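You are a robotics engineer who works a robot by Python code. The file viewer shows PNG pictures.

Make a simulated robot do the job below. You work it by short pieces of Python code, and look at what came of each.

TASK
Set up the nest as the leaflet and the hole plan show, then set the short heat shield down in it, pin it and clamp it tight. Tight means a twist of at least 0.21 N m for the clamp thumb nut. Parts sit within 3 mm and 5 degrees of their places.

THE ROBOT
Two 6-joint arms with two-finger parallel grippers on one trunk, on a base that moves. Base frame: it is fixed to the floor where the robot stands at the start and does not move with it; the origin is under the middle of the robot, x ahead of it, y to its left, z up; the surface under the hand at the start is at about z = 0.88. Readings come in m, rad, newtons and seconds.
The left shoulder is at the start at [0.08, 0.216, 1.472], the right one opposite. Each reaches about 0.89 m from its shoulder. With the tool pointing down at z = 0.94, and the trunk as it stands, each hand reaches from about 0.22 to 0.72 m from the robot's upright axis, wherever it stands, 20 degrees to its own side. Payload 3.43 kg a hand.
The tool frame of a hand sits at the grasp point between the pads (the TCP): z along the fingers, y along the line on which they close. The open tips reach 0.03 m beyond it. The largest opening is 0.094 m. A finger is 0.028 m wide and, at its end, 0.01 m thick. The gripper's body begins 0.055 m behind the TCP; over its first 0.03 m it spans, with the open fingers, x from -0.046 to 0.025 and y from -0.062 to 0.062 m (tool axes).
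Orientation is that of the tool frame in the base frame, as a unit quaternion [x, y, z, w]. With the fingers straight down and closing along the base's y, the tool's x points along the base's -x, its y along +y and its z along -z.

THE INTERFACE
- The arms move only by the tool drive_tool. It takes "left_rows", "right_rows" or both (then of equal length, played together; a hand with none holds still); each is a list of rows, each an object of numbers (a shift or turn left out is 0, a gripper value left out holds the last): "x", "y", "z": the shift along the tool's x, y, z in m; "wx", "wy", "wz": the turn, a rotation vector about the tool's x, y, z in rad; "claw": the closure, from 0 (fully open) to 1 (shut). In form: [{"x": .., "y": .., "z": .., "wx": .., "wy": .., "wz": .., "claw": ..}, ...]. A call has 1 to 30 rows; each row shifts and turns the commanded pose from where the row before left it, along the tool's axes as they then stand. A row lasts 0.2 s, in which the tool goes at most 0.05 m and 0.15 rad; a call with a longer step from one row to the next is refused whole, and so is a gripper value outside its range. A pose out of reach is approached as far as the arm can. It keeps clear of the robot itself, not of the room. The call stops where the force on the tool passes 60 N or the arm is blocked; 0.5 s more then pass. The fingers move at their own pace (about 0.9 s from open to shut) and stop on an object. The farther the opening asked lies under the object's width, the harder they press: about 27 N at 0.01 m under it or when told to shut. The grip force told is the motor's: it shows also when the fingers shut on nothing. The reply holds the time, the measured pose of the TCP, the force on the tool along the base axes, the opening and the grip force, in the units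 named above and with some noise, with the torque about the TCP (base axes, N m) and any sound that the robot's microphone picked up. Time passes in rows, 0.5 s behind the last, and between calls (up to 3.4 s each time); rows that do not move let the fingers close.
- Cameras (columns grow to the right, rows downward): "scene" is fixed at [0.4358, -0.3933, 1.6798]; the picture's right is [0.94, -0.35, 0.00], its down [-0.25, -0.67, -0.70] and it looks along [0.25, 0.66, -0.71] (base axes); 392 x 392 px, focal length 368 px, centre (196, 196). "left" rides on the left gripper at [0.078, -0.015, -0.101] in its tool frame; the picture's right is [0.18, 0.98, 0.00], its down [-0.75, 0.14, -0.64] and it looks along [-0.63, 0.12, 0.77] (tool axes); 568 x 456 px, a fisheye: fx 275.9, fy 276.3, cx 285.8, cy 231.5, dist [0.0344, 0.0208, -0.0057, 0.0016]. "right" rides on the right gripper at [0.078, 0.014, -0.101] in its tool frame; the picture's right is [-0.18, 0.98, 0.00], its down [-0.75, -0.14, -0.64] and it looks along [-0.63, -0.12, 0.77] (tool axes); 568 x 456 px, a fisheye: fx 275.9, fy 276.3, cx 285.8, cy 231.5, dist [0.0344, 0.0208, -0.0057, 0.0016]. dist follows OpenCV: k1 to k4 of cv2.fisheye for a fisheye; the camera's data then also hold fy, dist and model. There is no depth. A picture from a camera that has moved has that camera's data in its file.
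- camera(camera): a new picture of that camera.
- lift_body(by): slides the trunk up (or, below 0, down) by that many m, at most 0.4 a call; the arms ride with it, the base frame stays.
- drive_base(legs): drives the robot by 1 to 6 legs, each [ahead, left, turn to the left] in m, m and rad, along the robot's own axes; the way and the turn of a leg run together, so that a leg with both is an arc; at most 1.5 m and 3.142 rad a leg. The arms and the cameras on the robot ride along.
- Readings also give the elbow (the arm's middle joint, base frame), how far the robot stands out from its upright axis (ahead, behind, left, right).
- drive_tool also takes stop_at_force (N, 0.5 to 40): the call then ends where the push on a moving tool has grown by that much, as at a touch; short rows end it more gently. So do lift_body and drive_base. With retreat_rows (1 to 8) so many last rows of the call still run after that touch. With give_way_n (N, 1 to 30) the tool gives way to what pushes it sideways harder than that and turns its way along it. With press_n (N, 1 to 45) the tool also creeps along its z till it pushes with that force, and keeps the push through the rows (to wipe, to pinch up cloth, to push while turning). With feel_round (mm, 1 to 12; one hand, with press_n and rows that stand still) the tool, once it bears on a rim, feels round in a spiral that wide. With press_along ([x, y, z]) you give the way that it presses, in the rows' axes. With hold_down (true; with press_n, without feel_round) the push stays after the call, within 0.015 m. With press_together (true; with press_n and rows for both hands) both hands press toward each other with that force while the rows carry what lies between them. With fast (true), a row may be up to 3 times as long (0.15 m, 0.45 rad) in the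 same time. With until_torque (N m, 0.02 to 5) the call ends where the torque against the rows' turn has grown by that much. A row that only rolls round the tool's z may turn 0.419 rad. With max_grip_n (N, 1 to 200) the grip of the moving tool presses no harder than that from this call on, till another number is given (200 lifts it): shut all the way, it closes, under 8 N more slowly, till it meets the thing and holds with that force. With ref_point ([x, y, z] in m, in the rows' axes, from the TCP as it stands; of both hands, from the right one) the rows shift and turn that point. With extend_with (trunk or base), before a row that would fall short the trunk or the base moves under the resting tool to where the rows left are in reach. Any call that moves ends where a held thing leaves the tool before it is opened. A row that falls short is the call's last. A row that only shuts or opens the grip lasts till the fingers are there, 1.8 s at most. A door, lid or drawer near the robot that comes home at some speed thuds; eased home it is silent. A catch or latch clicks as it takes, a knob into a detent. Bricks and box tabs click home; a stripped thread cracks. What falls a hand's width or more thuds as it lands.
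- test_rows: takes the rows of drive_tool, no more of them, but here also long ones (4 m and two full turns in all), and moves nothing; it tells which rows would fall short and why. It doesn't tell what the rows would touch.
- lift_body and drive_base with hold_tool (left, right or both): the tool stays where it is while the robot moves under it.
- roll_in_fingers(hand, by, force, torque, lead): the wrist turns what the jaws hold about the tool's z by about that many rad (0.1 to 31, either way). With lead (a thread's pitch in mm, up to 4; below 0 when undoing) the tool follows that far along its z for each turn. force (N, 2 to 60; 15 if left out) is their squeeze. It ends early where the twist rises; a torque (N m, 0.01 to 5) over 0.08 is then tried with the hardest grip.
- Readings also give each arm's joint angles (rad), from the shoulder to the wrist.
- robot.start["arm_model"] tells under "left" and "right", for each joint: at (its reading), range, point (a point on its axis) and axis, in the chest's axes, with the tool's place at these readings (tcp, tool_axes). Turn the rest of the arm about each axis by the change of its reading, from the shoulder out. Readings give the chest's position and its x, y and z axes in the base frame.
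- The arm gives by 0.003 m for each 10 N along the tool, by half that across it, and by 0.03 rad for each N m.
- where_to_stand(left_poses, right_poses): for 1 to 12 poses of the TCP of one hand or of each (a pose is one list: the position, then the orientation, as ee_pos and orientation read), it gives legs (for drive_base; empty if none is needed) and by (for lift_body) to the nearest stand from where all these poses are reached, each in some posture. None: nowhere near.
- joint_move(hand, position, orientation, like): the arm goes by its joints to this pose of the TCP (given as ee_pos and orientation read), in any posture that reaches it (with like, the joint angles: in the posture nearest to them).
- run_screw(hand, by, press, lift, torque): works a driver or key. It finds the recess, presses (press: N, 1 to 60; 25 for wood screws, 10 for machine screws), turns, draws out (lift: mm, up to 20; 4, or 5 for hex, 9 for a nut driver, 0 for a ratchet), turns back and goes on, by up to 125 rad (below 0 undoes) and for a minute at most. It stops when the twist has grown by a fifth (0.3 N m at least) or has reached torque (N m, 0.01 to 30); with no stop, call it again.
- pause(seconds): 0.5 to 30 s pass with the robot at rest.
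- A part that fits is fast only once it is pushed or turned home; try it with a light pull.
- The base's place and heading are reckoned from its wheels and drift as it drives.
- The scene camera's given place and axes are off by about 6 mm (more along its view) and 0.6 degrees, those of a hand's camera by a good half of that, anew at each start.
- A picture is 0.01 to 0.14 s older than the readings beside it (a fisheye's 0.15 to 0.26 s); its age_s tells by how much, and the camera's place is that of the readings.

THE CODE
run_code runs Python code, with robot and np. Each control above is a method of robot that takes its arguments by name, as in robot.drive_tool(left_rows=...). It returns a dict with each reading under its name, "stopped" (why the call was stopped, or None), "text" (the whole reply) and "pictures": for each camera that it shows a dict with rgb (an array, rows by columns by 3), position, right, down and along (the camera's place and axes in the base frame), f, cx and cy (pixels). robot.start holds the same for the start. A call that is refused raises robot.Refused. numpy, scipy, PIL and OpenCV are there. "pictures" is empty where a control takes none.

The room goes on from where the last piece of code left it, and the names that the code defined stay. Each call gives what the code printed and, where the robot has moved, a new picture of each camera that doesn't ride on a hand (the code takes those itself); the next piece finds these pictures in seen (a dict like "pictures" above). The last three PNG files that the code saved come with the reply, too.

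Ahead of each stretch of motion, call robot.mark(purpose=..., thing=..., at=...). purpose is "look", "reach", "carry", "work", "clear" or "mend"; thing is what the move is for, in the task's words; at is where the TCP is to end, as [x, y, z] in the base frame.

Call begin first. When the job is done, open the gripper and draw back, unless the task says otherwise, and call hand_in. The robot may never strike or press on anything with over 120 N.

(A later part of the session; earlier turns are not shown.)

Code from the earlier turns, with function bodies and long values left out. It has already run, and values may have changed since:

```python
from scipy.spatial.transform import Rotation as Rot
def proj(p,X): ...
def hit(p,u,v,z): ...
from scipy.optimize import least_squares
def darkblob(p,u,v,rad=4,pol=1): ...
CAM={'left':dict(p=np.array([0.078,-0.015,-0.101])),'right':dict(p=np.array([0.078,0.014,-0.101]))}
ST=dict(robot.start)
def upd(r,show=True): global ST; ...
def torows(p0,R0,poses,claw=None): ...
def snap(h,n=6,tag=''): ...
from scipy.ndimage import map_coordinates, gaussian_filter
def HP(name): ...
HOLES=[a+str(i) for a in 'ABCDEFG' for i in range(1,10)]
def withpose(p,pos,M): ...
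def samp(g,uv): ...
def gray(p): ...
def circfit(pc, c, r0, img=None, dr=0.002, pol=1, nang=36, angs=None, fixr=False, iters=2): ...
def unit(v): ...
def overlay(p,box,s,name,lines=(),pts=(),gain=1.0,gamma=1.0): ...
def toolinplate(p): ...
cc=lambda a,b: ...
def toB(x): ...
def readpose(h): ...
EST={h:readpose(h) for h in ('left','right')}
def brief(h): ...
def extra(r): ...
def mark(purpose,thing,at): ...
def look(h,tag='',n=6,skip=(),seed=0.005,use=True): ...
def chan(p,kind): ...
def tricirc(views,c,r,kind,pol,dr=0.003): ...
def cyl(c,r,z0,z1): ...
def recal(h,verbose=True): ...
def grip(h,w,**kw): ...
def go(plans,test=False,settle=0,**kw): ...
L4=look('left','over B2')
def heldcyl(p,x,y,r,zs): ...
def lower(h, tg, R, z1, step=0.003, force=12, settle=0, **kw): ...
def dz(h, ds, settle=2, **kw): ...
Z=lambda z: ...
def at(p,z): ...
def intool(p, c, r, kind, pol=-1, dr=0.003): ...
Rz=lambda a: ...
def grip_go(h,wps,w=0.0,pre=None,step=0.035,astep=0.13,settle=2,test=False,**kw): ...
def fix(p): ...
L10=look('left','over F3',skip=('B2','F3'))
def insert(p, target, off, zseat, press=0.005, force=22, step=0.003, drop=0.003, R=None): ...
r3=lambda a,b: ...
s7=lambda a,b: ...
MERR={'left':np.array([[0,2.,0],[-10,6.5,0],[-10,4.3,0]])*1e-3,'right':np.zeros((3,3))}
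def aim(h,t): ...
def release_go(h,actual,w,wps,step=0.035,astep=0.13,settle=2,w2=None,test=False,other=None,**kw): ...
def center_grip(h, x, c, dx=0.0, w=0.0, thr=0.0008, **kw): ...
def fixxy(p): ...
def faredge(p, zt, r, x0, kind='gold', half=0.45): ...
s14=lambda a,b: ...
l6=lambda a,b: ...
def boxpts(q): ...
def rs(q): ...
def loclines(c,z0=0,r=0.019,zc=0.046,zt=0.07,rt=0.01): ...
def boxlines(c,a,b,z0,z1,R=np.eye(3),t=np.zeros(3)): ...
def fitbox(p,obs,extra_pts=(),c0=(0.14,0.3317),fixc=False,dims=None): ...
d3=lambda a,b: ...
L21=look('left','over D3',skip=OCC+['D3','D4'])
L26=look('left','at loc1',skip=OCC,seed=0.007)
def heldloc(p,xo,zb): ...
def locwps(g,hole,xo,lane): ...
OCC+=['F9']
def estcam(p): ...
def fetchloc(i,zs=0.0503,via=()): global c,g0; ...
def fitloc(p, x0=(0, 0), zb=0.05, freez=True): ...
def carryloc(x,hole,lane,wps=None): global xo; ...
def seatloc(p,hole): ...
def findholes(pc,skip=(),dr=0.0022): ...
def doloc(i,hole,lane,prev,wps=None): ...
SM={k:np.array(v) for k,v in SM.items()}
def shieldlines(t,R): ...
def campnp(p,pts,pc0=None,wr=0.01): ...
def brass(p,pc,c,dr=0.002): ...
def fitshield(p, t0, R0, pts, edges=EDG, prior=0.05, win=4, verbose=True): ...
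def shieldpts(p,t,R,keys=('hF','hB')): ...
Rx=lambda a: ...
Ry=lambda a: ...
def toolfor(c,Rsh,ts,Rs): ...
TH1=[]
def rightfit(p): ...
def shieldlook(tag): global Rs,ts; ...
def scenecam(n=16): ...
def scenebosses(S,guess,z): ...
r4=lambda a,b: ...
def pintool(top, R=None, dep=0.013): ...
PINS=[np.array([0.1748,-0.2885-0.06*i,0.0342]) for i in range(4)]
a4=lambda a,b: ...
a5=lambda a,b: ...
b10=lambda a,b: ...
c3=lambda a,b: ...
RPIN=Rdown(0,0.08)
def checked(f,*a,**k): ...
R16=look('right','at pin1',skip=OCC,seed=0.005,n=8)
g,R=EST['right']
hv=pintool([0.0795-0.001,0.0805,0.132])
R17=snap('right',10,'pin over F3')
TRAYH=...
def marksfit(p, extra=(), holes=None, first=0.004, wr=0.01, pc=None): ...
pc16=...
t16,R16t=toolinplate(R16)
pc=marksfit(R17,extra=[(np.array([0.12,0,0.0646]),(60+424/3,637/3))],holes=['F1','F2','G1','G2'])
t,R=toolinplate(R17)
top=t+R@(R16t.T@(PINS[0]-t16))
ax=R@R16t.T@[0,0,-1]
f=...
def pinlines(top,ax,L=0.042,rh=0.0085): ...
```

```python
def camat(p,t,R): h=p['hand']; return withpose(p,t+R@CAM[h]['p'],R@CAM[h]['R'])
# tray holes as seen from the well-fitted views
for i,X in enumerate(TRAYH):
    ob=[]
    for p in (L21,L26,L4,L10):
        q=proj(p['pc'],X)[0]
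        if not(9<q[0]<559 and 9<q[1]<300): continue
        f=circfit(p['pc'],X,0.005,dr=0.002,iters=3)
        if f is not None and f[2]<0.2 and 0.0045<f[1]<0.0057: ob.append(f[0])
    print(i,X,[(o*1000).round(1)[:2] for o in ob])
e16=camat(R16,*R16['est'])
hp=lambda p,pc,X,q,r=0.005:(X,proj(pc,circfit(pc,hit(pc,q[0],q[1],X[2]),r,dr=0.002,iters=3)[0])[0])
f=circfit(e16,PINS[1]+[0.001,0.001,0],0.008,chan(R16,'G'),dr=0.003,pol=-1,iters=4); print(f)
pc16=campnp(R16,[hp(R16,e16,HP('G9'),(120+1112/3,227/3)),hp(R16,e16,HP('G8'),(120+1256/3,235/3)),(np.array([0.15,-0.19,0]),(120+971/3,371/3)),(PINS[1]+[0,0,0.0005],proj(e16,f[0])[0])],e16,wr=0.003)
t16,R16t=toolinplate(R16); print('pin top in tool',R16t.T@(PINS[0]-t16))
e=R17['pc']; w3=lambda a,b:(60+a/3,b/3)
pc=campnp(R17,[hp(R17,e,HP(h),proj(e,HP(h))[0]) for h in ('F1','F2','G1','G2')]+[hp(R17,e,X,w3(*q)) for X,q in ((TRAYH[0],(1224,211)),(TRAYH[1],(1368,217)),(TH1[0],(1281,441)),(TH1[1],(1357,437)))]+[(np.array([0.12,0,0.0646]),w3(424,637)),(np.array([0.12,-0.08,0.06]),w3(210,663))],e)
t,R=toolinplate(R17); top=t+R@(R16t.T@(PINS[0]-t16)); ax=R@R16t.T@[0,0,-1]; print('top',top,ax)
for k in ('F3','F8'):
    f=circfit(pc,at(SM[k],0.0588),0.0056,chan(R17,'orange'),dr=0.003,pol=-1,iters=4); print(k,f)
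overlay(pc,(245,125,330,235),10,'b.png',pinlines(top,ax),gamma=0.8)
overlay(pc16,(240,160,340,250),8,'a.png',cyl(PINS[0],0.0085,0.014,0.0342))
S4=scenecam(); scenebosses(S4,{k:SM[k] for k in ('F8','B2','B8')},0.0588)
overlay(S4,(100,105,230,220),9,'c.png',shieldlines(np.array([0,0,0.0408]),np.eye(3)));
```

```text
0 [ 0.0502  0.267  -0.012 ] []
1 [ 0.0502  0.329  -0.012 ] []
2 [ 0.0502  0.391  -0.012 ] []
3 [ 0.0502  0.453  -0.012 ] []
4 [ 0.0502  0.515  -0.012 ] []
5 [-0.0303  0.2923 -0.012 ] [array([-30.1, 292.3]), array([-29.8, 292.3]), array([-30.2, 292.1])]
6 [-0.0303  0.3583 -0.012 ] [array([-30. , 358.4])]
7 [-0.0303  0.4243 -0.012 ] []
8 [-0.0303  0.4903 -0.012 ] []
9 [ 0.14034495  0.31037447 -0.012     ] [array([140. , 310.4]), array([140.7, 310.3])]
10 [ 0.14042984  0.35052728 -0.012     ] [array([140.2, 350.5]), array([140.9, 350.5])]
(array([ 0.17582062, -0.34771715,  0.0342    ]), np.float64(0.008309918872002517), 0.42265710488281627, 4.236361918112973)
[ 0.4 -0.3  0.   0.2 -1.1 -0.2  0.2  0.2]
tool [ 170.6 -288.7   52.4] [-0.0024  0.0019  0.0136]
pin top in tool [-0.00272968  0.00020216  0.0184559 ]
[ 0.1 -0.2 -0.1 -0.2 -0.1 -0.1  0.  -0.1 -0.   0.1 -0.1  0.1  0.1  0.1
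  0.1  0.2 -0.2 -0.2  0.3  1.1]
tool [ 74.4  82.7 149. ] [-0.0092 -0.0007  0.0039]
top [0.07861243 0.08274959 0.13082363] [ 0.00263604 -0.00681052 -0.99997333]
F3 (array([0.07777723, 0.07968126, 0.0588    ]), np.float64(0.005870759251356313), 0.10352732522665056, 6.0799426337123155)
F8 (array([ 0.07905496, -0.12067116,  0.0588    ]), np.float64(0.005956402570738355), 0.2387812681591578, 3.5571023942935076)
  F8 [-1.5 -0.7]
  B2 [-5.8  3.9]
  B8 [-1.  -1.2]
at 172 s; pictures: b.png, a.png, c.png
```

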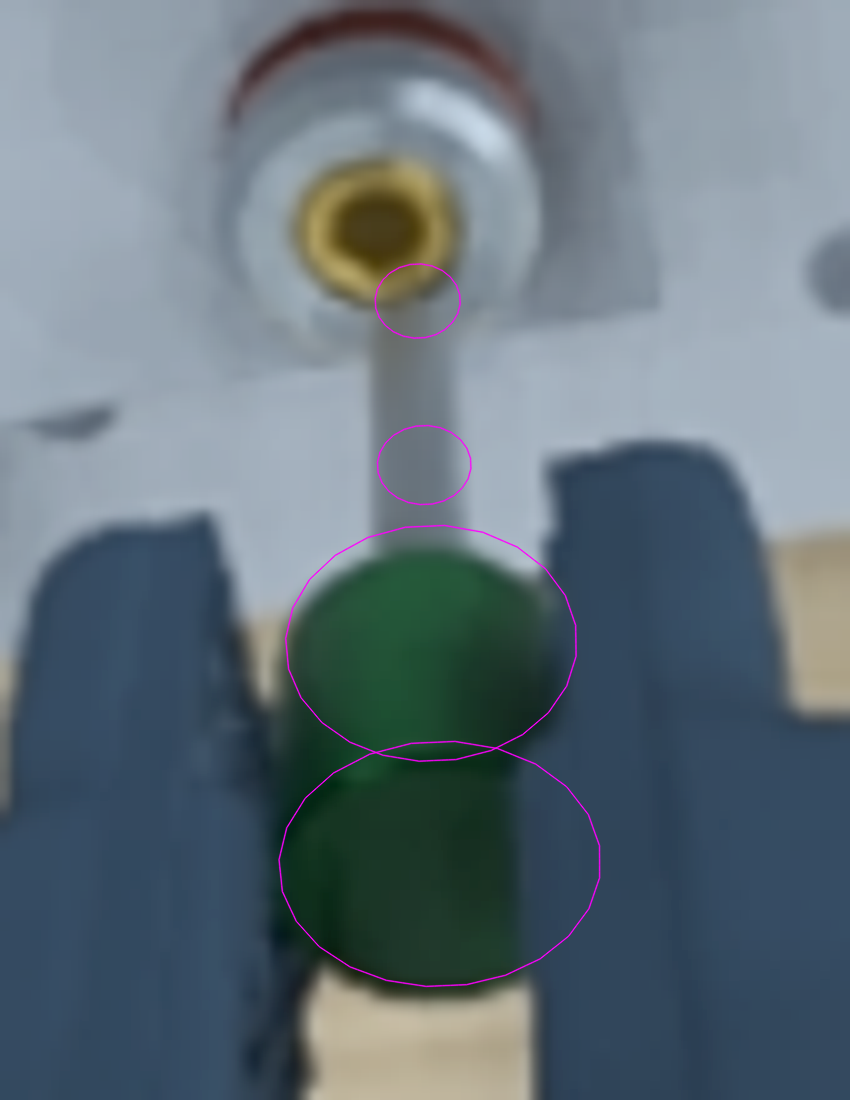

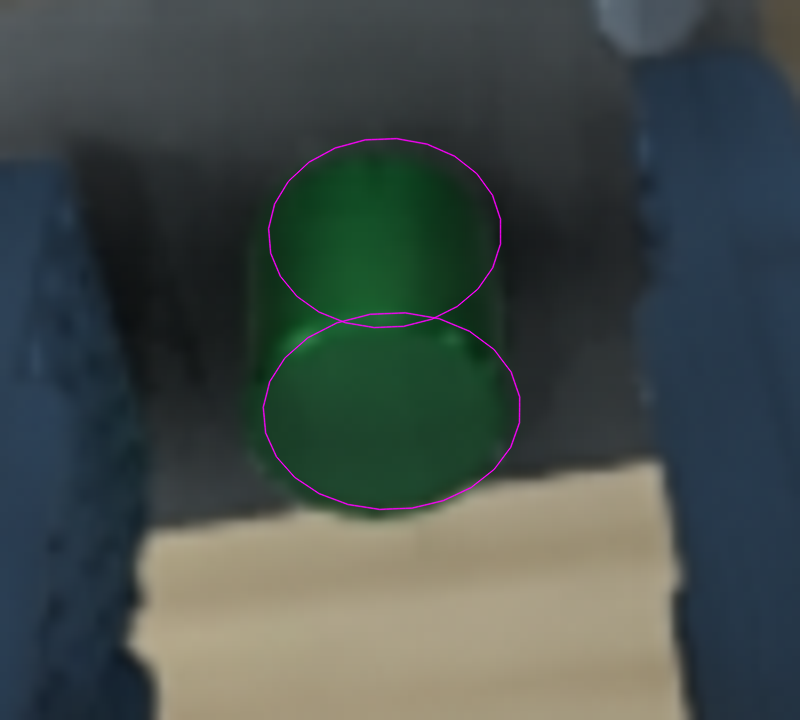

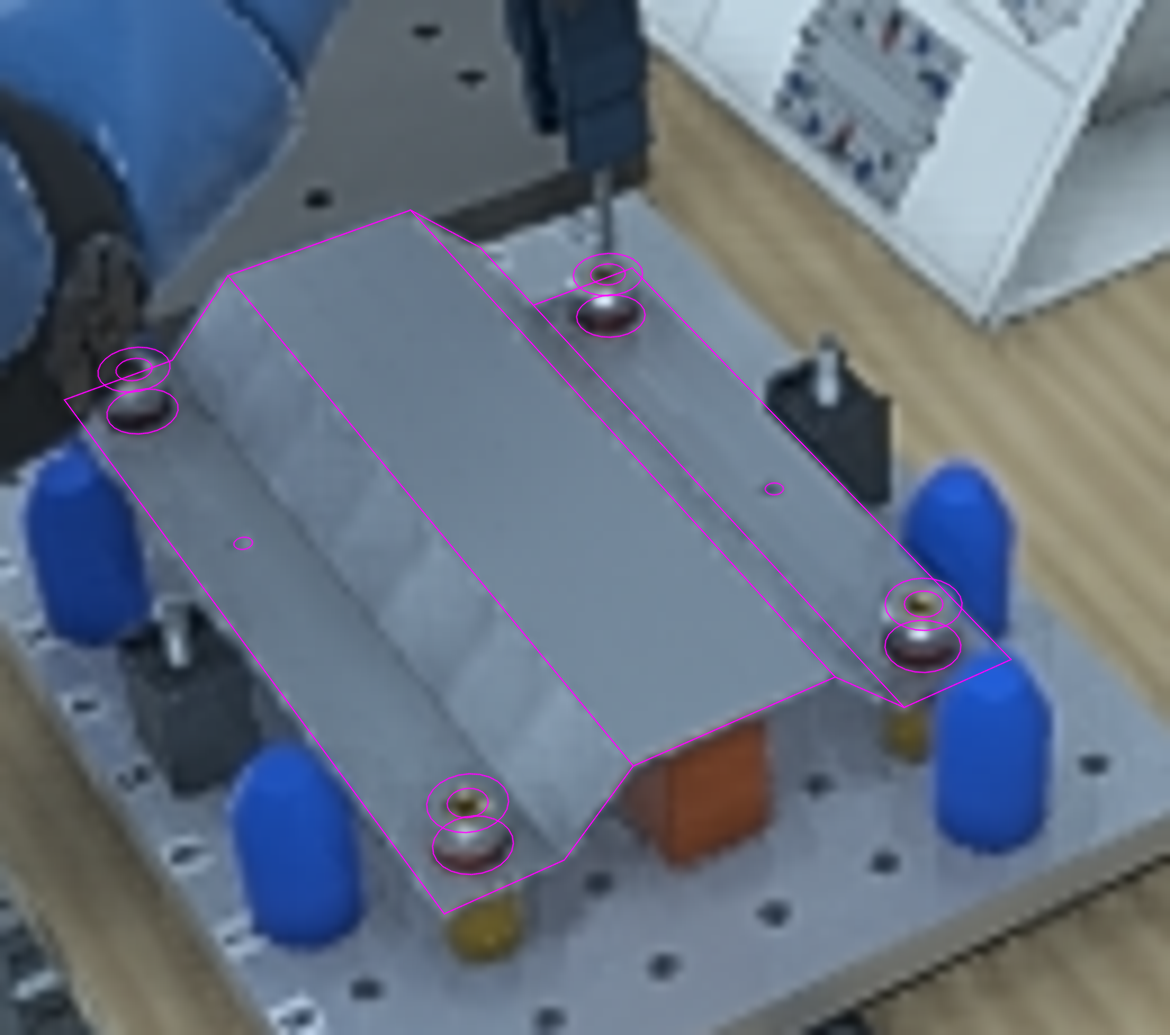

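```python
def shankcols(p,u,v,zs,half,g=None):
    # sideways middle of a dark upright rod near (u,v), at the heights zs
    g=gray(p) if g is None else g; out=[]
    for z in zs:
        a,b=proj(p,[[u,v,z],[u,v,z+0.001]]); d=unit(b-a); n=np.array([-d[1],d[0]]); s=np.linspace(-half,half,61)
        I=samp(g,a+s[:,None]*n); bg=np.interp(s,[s[0],s[-1]],[I[:6].mean(),I[-6:].mean()]); w=np.clip(bg-I,0,None); w=np.clip(w-0.3*w.max(),0,None)
        out.append((a+n*(w*s).sum()/w.sum(),n,w.max()))
    return out
def shankfit(views,u,v):
    ob=[(p,z,c) for p,zs,half in views for z,c in zip(zs,shankcols(p,u,v,zs,half))]
    o=least_squares(lambda x:[(proj(p,[x[0],x[1],z])[0]-c[0])@c[1] for p,z,c in ob],[u,v],x_scale=1e-3); print((o.x*1000).round(2),o.fun.round(2),[round(c[2]) for p,z,c in ob]); return o.x
S4=scenecam(30)
xy=shankfit([(pc,(0.08,0.085,0.09),9),(S4,(0.07,0.074,0.078,0.082),3)],0.080,0.082)
overlay(S4,(155,115,182,145),30,'a.png',cyl(xy,0.003,0.066,0.085)+cyl([0.0778,0.0797],0.006,0.0588,0.0588))
overlay(pc,(265,135,305,190),20,'b.png',cyl(xy,0.003,0.069,0.09),gain=1.2);
```

```text
[81.56 81.34] [-0.15  0.02  0.13  0.12 -0.06  0.04 -0.1 ] [46, 46, 47, 47, 38, 43, 39]
at 172 s; pictures: a.png, b.png
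```

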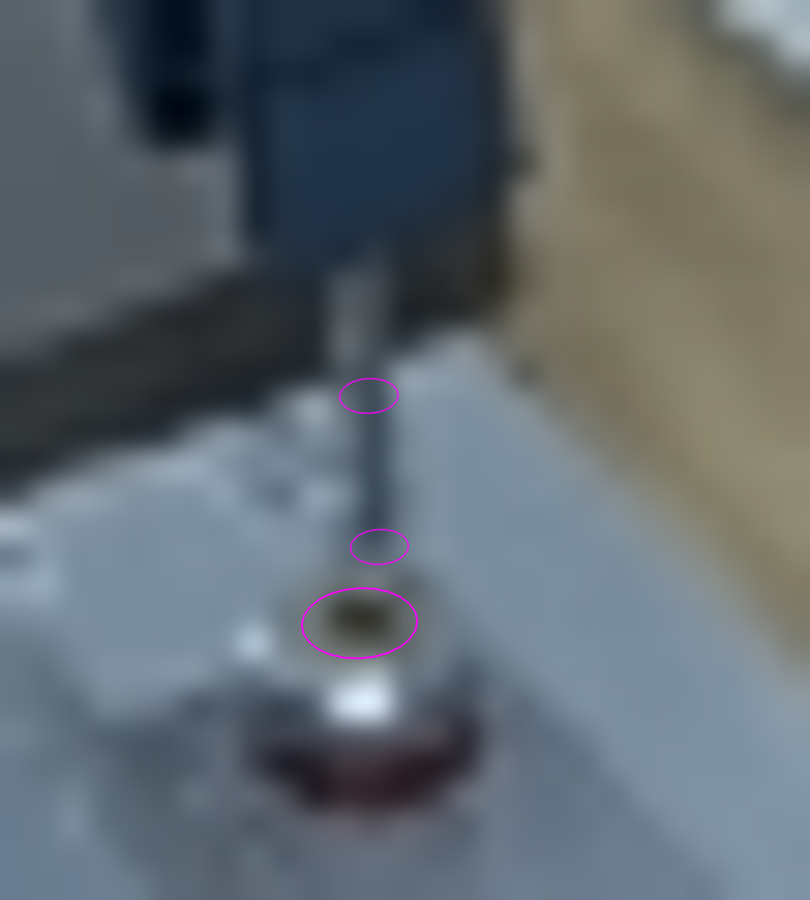

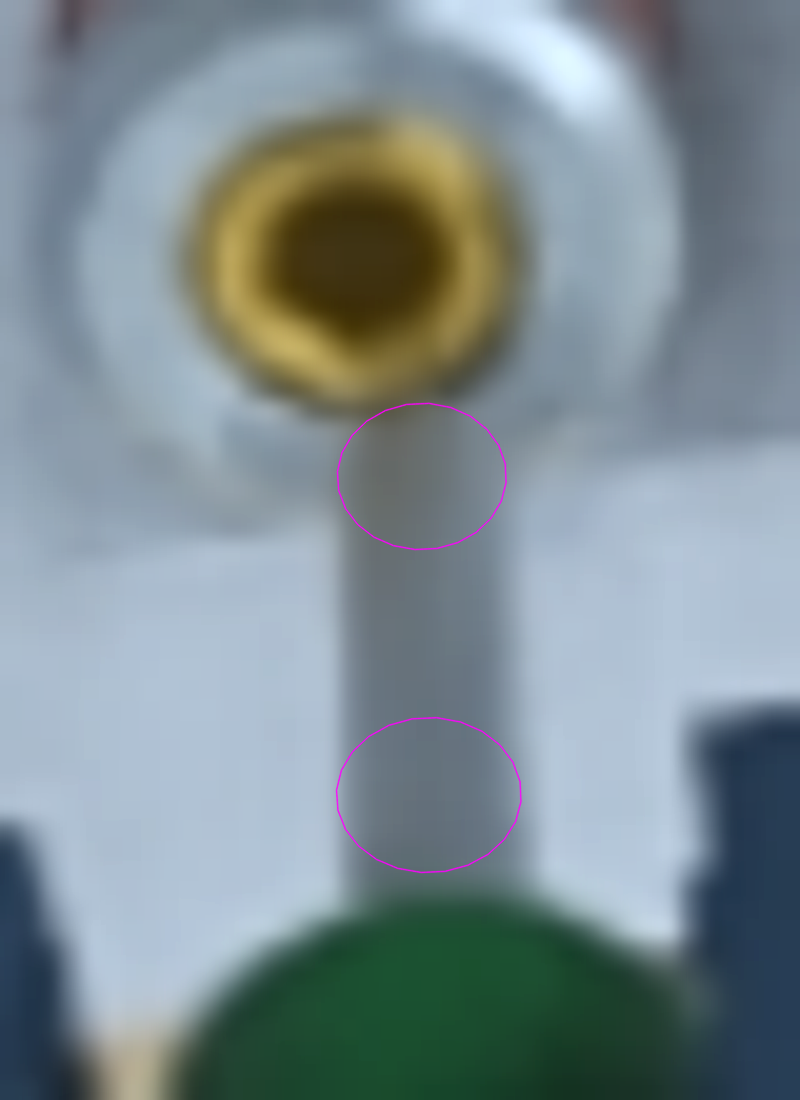

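```python
def pinin(p,tipxy,ztip,bush,nom,drop,force=5):
    t,Ra=toolinplate(p); R=EST['right'][1]; EST['right']=(t,R)
    a=np.r_[np.array(bush)+0.25*(np.array(nom)-bush)-tipxy,0]; b=np.r_[np.array(nom)-tipxy,0]
    print('  shifts',(a*1000).round(1),(b*1000).round(1))
    d1=max(ztip-0.0588-0.003,0.001); d2=ztip-0.044; d3=ztip-0.036
    ps=[t+a*0.6-Z(d1*0.4),t+a-Z(d1)]+[t+a-Z(d) for d in np.linspace(d1,d2,7)[1:]]+[t+a+(b-a)*s-Z(d2+(d3-d2)*s) for s in (0.33,0.67,1)]+[t+b-Z(d) for d in np.linspace(d3,drop,9)[1:]]
    r=upd(robot.drive_tool(right_rows=torows(t,R,[(q,R) for q in ps])+[dict(x=0)]*2,stop_at_force=force),False); extra(r)
    EST['right']=(ps[-1],R); brief('right'); print('  sank',round((t[2]-readpose('right')[0][2])*1000,1))
    if r['stopped']: EST['right']=(at(ps[-1],readpose('right')[0][2]),R)
    return r
mark('work','pin through the shield into F3',pintool([0.08,0.08,0.079]))
pinin(R17,np.array([0.0800,0.0816]),0.066,np.array([0.0778,0.0797]),[0.08,0.08],0.0535)
R18=snap('right',8,'pin in F3')
overlay(estcam(R18),(60,0,568,300),3,'a.png',shieldlines(np.array([0,0,0.0408]),np.eye(3)));
```

```text
shifts [-1.6 -1.8  0. ] [ 0.  -1.6  0. ]
["stopped in row 20 (right hand): the force on the tool changed by as much as was asked; the commanded pose now lies on the row's line, as far along as the tool got"]
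right read [74.  78.1 98.5] rot [-0.002 -0.078  0.004] | -est [-0.4 -3.   3. ] F [-0.3  0.8  1.2] T [ 0.    0.02 -0.01] w 0.0164 g 27.3 chest 1.5064 t 176.3 stop stopped in row 20 (right hand): the force on the tool changed by as much as was asked; the commanded pose now lies on the row's line, as far along as the tool got
  sank 50.5
at 176 s; pictures: scene, a.png
```

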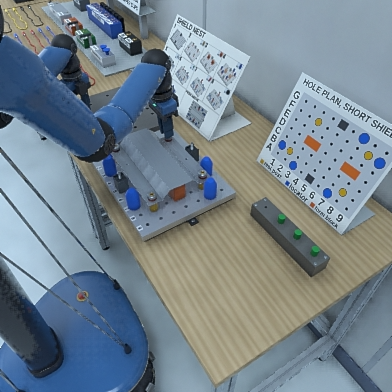

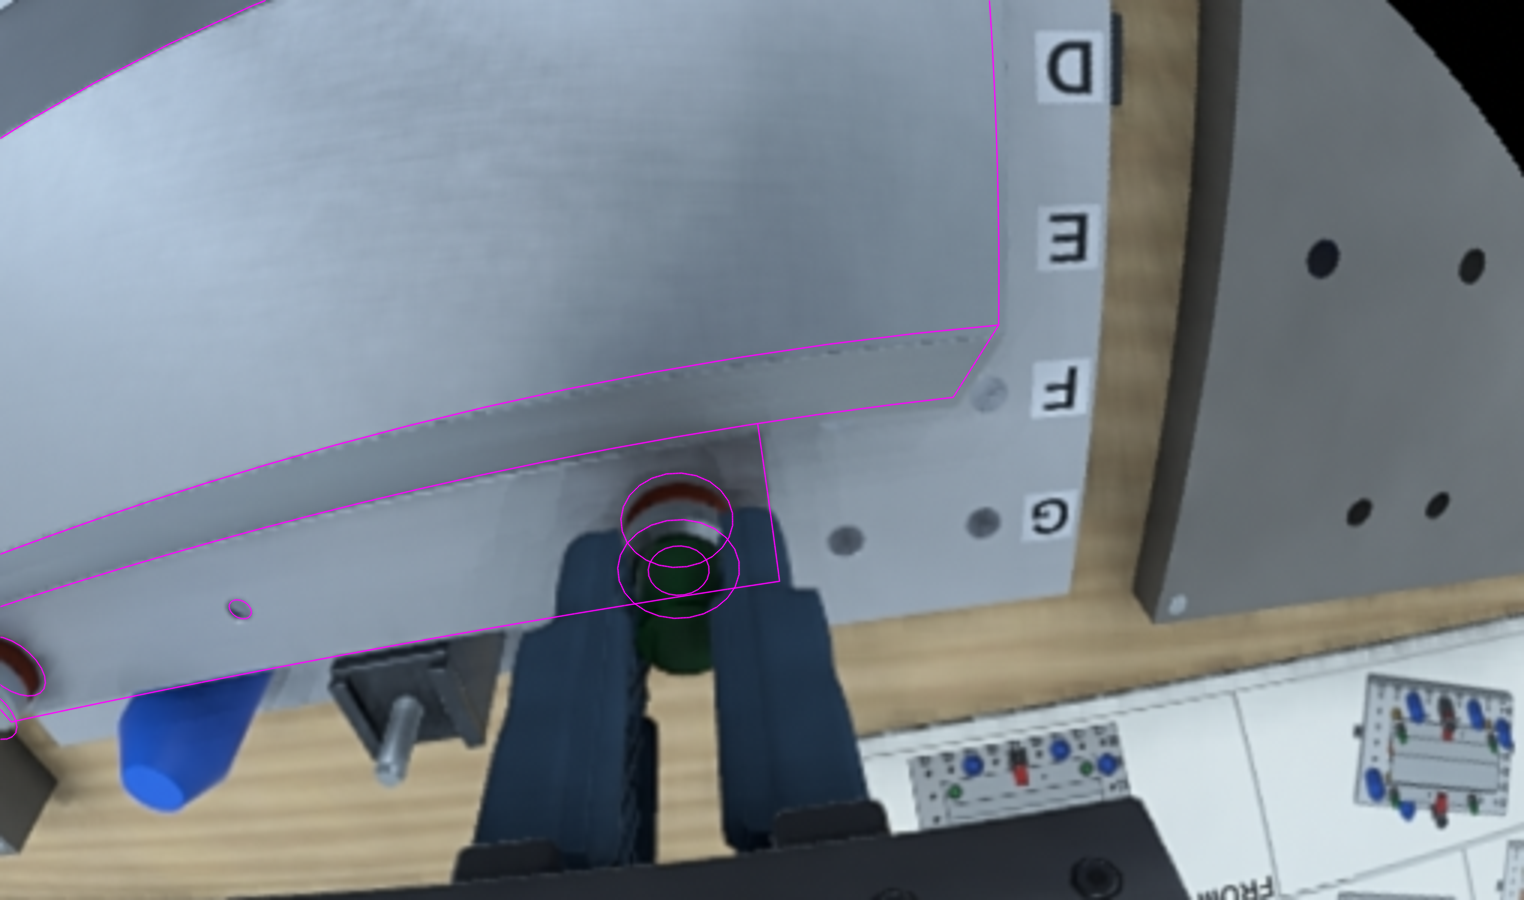

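```python
dz('right',[-0.002,-0.002])
R19=snap('right',8,'pin in F3'); e=estcam(R19)
pc=campnp(R19,[hp(R19,e,HP(h),w3(*q)) for h,q in (('G1',(983,522)),('G2',(846,540)))]+[hp(R19,e,X,w3(*q)) for X,q in ((TRAYH[0],(1323,258)),(TRAYH[1],(1472,266)),(TH1[0],(1359,512)),(TH1[1],(1437,505)))]+[(np.array([0.12,0,0.0646]),w3(390,771)),(np.array([0.12,-0.08,0.06]),w3(158,789))],e)
print('hF',hit(pc,*darkblob(R19,*w3(238,608),4)[:2],0.0408))
overlay(pc,(60,100,400,300),4,'a.png',shieldlines(np.array([0,0,0.0408]),np.eye(3))+cyl([0.08,0.08],0.0085,0.0588,0.0788));
```

```text
right read [73.8 78.2 98.4] rot [-0.001 -0.08   0.004] | -est [-0.6 -2.9  3.9] F [-1.4 -1.3  8.6] T [0.01 0.03 0.01] w 0.0164 g 26.5 chest 1.5053 t 177.1 stop None
[-0.2 -0.  -0.  -0.1 -0.2  0.1  0.  -0.1  0.1  0.   0.1  0.1  0.6  0.3
 -0.4 -0.2]
tool [73.9 80.4 98.6] [-0.0062 -0.0029  0.0003]
hF [ 0.08071458 -0.03330479  0.0408    ]
at 177 s; pictures: scene, a.png
```

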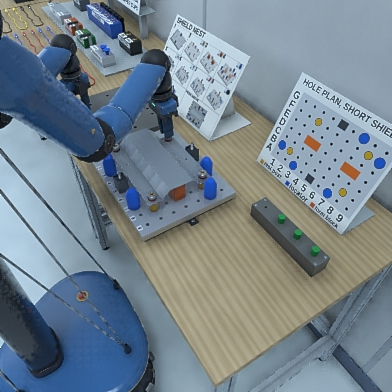

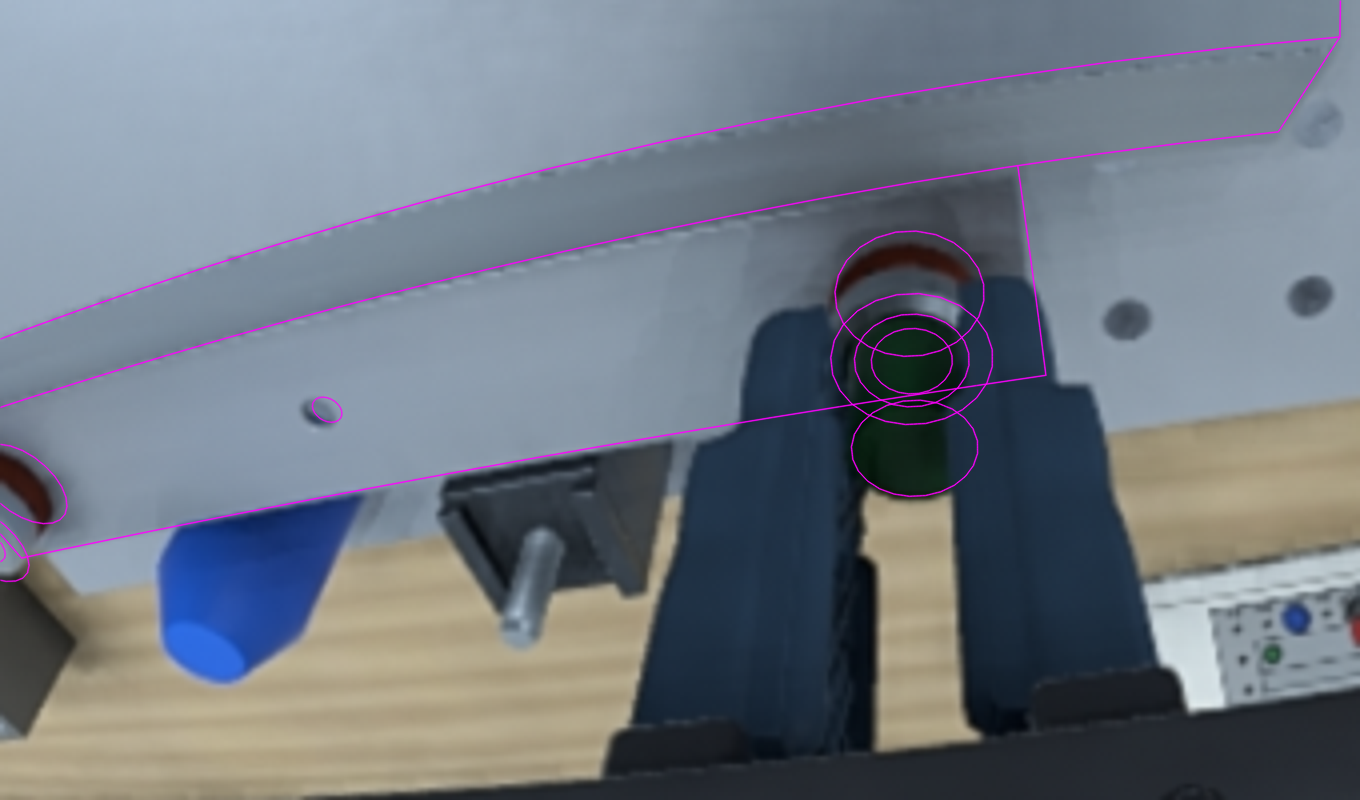

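```python
MERR['right']=np.array([[0,0,0],[0,4.,0],[0,-3,0]])*1e-3
def fetchpin(i,zs,via,R=None,tag='at pin'):
    R=RPIN if R is None else R; p0,R0=EST['right']; g0=pintool(PINS[i],R); g=aim('right',g0); d=unit(at(g-p0,0))
    wps=[(at(p0,0.12),R0),(at(p0+d*0.03,0.138),R0)]+[(np.array(v),R) for v in via]+[(at(g-d*0.012,0.098),R),(at(g,0.078),R),(g,R)]
    mark('reach','pin',g0)
    checked(release_go,'right',zs,0.038,wps,step=0.042); EST['right']=(g0,R)
    p=snap('right',8,tag); p['est']=EST['right']; return p
def fitpin(p,R,x0=None):
    # head of the pin in the tool frame, the pin upright; height from the reading
    t=EST['right'][0].copy(); t[2]=readpose('right')[0][2]; pc=camat(p,t,R); g=chan(p,'green'); c=np.array(x0,float)
    for it in range(3):
        E=[]
        for zc,angs in ((c[2]-0.02,np.pi+np.linspace(-0.9,0.9,9)),(c[2],np.linspace(-0.9,0.9,9))):
            for a in angs:
                n=np.array([np.cos(a),np.sin(a),0]); s=np.linspace(0.0045,0.0125,61); I=gaussian_filter(samp(g,proj(pc,at(c,zc)+s[:,None]*n)),2); G=-np.gradient(I); w=np.clip(G-0.6*G.max(),0,None)
                E.append(c[:2]+n[:2]*(w*s).sum()/max(w.sum(),1e-9))
        o=least_squares(lambda x:(np.linalg.norm(np.array(E)-x[:2],axis=1)-x[2])*1000,[c[0],c[1],0.0083],loss='soft_l1',f_scale=0.2); c[:2]=o.x[:2]
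    print('  pin from TCP',((c-t)*1000).round(2),'r',round(o.x[2]*1000,2)); return c-t
fixxy(R19)
R20=fetchpin(1,0.0986,[(0.14,-0.17,0.128)])
d=fitpin(R20,RPIN,PINS[1])
overlay(camat(R20,PINS[1]-d,RPIN),(240,160,340,250),8,'a.png',cyl(PINS[1],0.0085,0.0142,0.0342));
```

```text
right read [ 175.1 -348.3   49.4] rot [-0.001 -0.08   0.004] | -est [ 1.7 -1.5 -0.4] F [ 0.  -0.7  0. ] T [0.02 0.03 0.  ] w 0.0375 g 0.2 chest 1.5062 t 181.8 stop None
  pin from TCP [  2.81  -1.32 -15.2 ] r 8.42
at 182 s; pictures: scene, a.png
```

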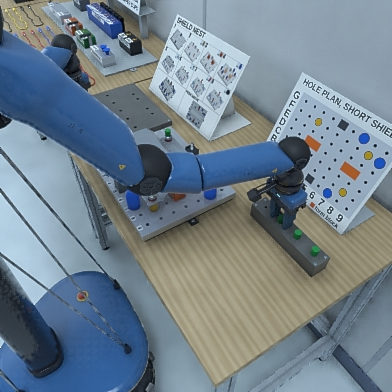

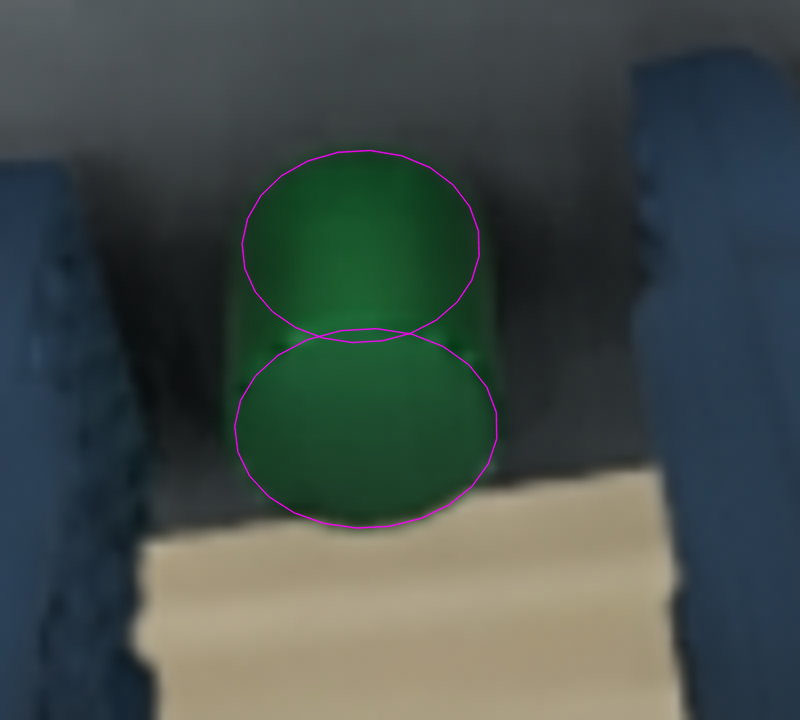

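```python
def fitpin_at(p,t,R,c):
    E0=EST['right']; z0=ST['right_ee_pos']; EST['right']=(np.array(t),R); ST['right_ee_pos']=toB(t).tolist()
    try: return fitpin(p,R,c)
    finally: EST['right']=E0; ST['right_ee_pos']=z0
print('pin 1 check (it was 6.1 ahead when seated)'); fitpin_at(R16,[0.1706,-0.2887,0.0527],RPIN,PINS[0]+[0.001,0,0])
def grippin(d,i,R):
    t=PINS[i]-d; sh=d[1] if abs(d[1])>0.0008 else 0
    r=upd(robot.drive_tool(right_rows=([dict(y=float(sh))] if sh else [])+[dict(claw=1.0)]),False); extra(r)
    EST['right']=(t+[0,d[1],0],R); brief('right'); assert 0.0155<ST['right_grip_width']<0.0175
def carrypin(d,hole,via,R):
    g=EST['right'][0]; h0=at(HP(hole),0.1308)-[d[0],0,d[2]]; hv=aim('right',h0); dd=unit(at(np.array(via[-1])-hv,0))
    mark('carry','pin to the boss at '+hole,h0)
    checked(go,{'right':dict(wps=[(g+[0,0,0.025],R),(g+[0,0,0.056],R)]+[(np.array(v),R) for v in via]+[(hv+dd*0.022+[0,0,0.005],R),(hv,R)],step=0.038)},settle=2)
    EST['right']=(h0,R); p=snap('right',10,'pin over '+hole); p['est']=EST['right']; return p
grippin(d,1,RPIN)
R21=carrypin(d,'B2',[(0.16,-0.31,0.15),(0.09,-0.13,0.165),(0.01,0.01,0.162)],RPIN)
pc=marksfit(R21)
overlay(pc,(60,0,568,300),3,'a.png',shieldlines(np.array([0,0,0.0408]),np.eye(3)));
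```

```text
pin 1 check (it was 6.1 ahead when seated)
  pin from TCP [  5.26  -0.87 -18.5 ] r 8.27
right read [ 176.3 -349.7   49.1] rot [-0.001 -0.08   0.004] | -est [ 4.3 -1.2 -0.3] F [0.7 0.3 1. ] T [-0.02 -0.05 -0.01] w 0.0167 g 26.7 chest 1.5062 t 182.9 stop None
right read [-78.4 116.2 148.7] rot [-0.    -0.078  0.004] | -est [ 4.4 -1.9  1.3] F [-0.4  0.5  0.1] T [-0.01  0.01 -0.01] w 0.0167 g 27.1 chest 1.5054 t 187.1 stop None
['A1', 'A2', 'D1', 't0', 't2', 't3', 't9', 't10'] [-0.1 -0.  -0.1 -0.1  0.3  0.  -0.   0.1 -0.   0.  -0.2  0.2  0.1 -0.1
  0.1 -0.1]
tool [-79.8 119.9 146.8] [-0.0065 -0.0054  0.0022]
at 187 s; pictures: scene, a.png
```

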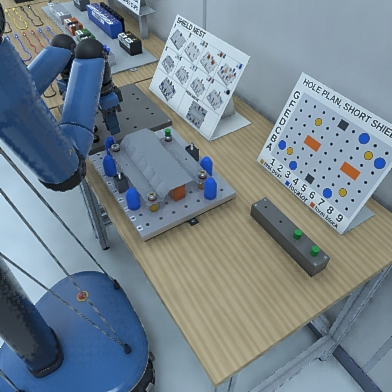

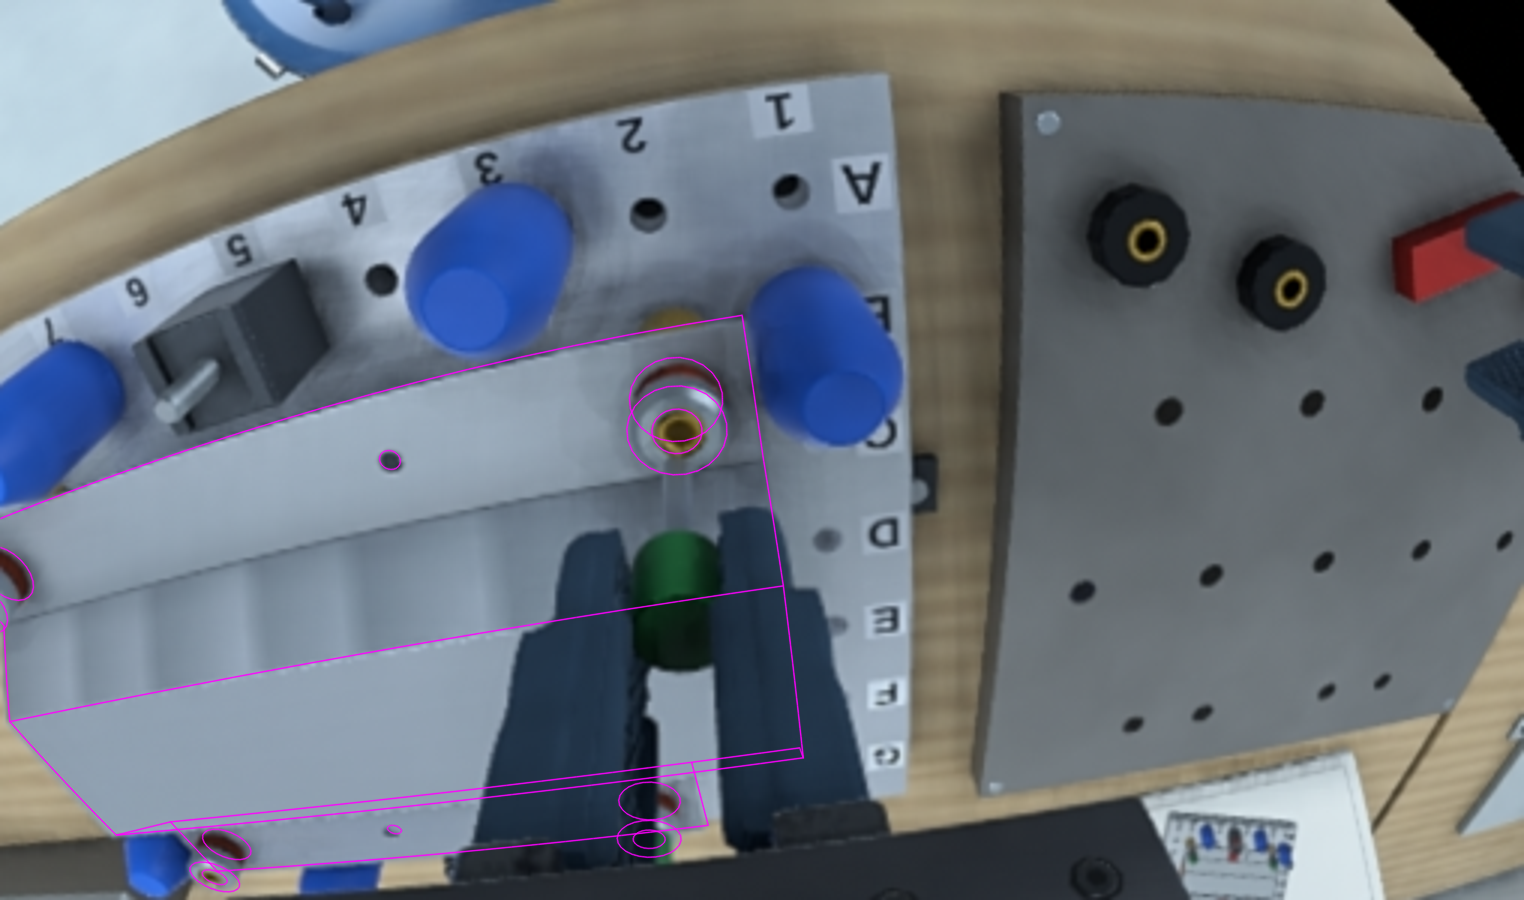

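```python
def inhand(p,dz,R,du=0.004):
    t=np.array([0,0,0.15]); return fitpin_at(p,t,R,t+[du,0,dz])
d1=inhand(R17,-0.0193,RPIN,0.006); BIAS=0.0061-d1[0]; d2=inhand(R21,d[2]-0.0007,RPIN)
pc=marksfit(R21,extra=[(np.array([-0.12,0,0.0646]),w3(166,411)),hp(R21,pc,HP('A4'),w3(381,280))]); t,Ra=toolinplate(R21)
bush=circfit(pc,at(HP('B2'),0.0588),0.0058,chan(R21,'orange'),dr=0.002,pol=-1,iters=4)[0]; print(bush)
def tipof(p,dd,R):
    t,Ra=toolinplate(p); top=t+np.array([dd[0]+BIAS,-0.0003,dd[2]]); tilt=Rot.from_matrix(Ra@R.T).as_rotvec()-[-0.0075,-0.002,0]
    return top+[-tilt[1]*0.08,tilt[0]*0.08,-0.065]
tip=tipof(R21,d2,RPIN); print('tip',tip)
overlay(pc,(245,125,330,235),8,'b.png',pinlines(tip+[0,0,0.065],np.array([0,0,-1.]),0.044),gamma=0.8);
```

```text
pin from TCP [  6.29  -0.49 -19.3 ] r 7.95
  pin from TCP [  1.5   -0.78 -15.9 ] r 7.61
['A1', 'A2', 'D1', 't0', 't2', 't3', 't9', 't10'] [ 0.4 -0.1 -0.6  0.1 -0.  -0.1 -0.1 -0.1  0.3  0.1  0.   0.1  0.   0.1
 -0.2  0.2  0.  -0.1  0.1 -0.1]
tool [-79.8 119.8 146.1] [-0.0055 -0.0072  0.0028]

[-0.07965806  0.12065218  0.0588    ]
tip [-0.07804445  0.11963976  0.06520205]
at 187 s; pictures: b.png
```

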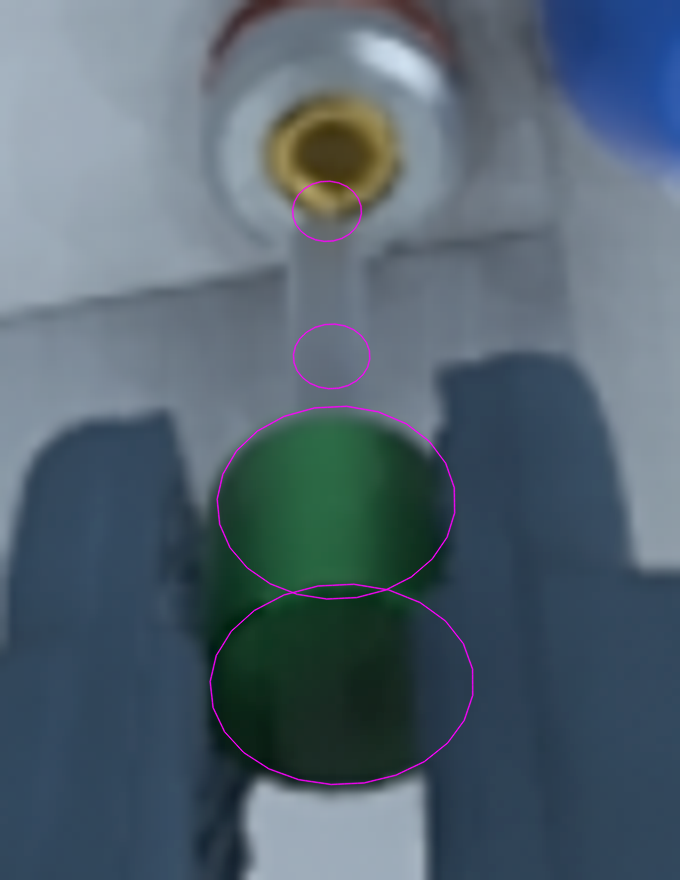

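```python
mark('work','pin through the shield into B2',pintool([-0.08,0.12,0.079]))
pinin(R21,tip[:2]+[0.0002,0],tip[2],bush[:2],[-0.08,0.12],tip[2]+0.065-0.0788+0.004,force=10)
R22=snap('right',8,'pin in B2'); pc=marksfit(R22)
overlay(pc,(150,30,420,260),4,'a.png',shieldlines(np.array([0,0,0.0408]),np.eye(3))+cyl([-0.08,0.12],0.0085,0.0588,0.0788));
```

```text
shifts [-1.9  0.8  0. ] [-2.2  0.4  0. ]
right read [-81.3 116.4  93.8] rot [ 0.001 -0.081  0.004] | -est [ 0.6 -3.7  3.1] F [-1.2 -0.2  6.7] T [ 0.01  0.08 -0.01] w 0.0167 g 27.1 chest 1.5062 t 191.5 stop None
  sank 52.3
['A1', 'A2', 't1', 't3', 't9', 't10'] [ 0.   0.  -0.  -0.   0.   0.  -0.1  0.   0.  -0.   0.1 -0. ]
tool [-81.5 119.3  93.5] [-0.0027 -0.0034  0.0027]
at 192 s; pictures: scene, a.png
```

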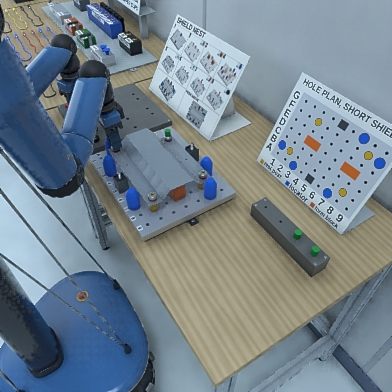

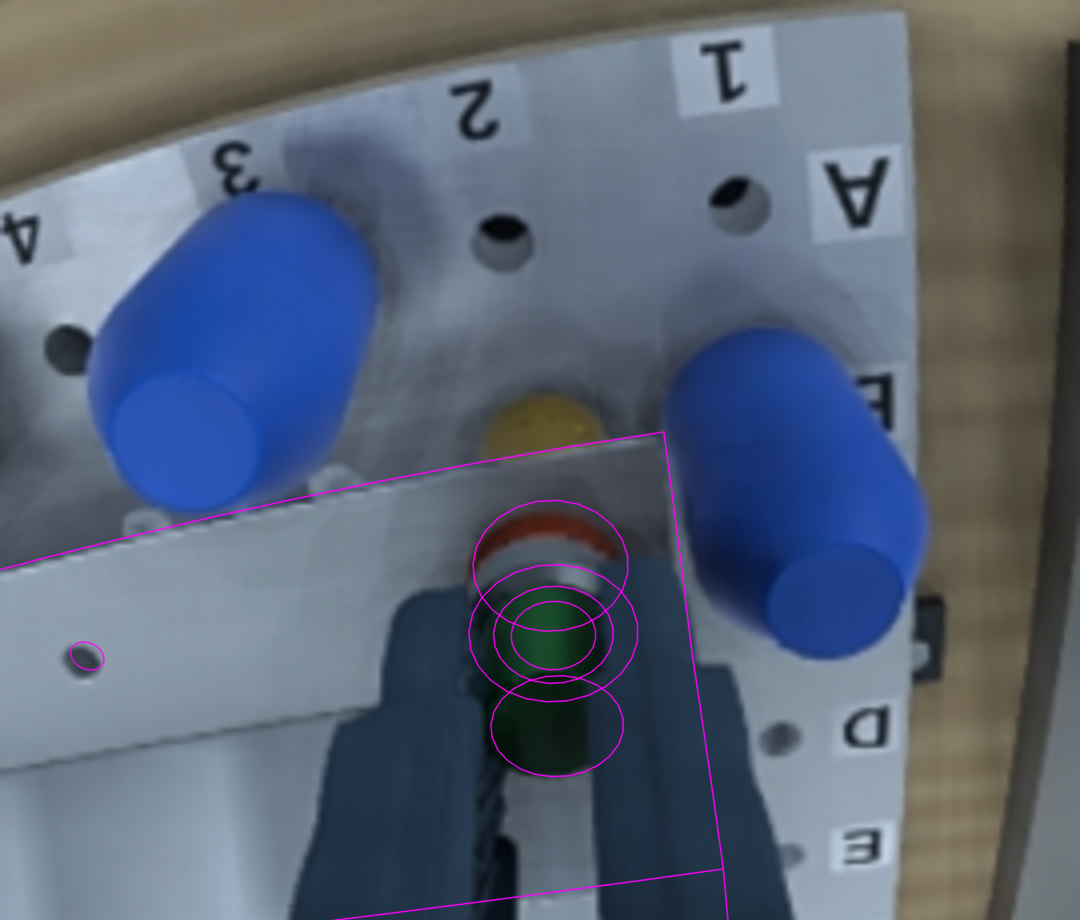

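```python
def fetchpin(i,zs,via,R=None,tag='at pin'):
    R=RPIN if R is None else R; p0,R0=EST['right']; g0=pintool(PINS[i],R)+[-0.001,0,0.0008]; g=aim('right',g0); d=unit(at(g-p0,0))
    wps=[(at(p0,0.118),R0),(at(p0+d*0.03,0.135),R0)]+[(np.array(v),R) for v in via]+[(at(g-d*0.012,0.098),R),(at(g,0.078),R),(g,R)]
    mark('reach','pin',g0)
    checked(release_go,'right',zs,0.026,wps,step=0.042,w2=0.038); EST['right']=(g0,R)
    p=snap('right',8,tag); p['est']=EST['right']; return p
fixxy(R22)
R23=fetchpin(2,0.0937,[(0.07,-0.16,0.133)])
d=fitpin(R23,RPIN,PINS[2]); assert abs(d[1])<0.005 and -0.003<d[0]<0.009
grippin(d,2,RPIN)
R24=carrypin(d,'F8',[(0.162,-0.37,0.148),(0.115,-0.23,0.16)],RPIN)
overlay(estcam(R24),(0,0,568,300),3,'a.png',shieldlines(np.array([0,0,0.0408]),np.eye(3)));
```

```text
right read [ 174.  -407.4   51.7] rot [-0.004 -0.076  0.002] | -est [ 1.6 -1.   1.4] F [-0.3 -0.3  0.5] T [ 0.02 -0.   -0.01] w 0.0375 g 0.0 chest 1.5061 t 196.4 stop None
  pin from TCP [  5.18  -3.14 -17.5 ] r 8.36
right read [ 174.2 -410.9   51.7] rot [-0.004 -0.076  0.002] | -est [ 4.6 -2.4  0. ] F [ 0.2 -0.4 -0.1] T [-0.03  0.01 -0.02] w 0.0165 g 27.1 chest 1.5066 t 197.5 stop None
right read [  78.1 -125.3  146.7] rot [-0.002 -0.076  0.002] | -est [ 3.2 -4.2 -2.5] F [-1.  -0.5 -1. ] T [0.01 0.01 0.03] w 0.0165 g 27.5 chest 1.5066 t 200.3 stop None
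at 200 s; pictures: scene, a.png
```

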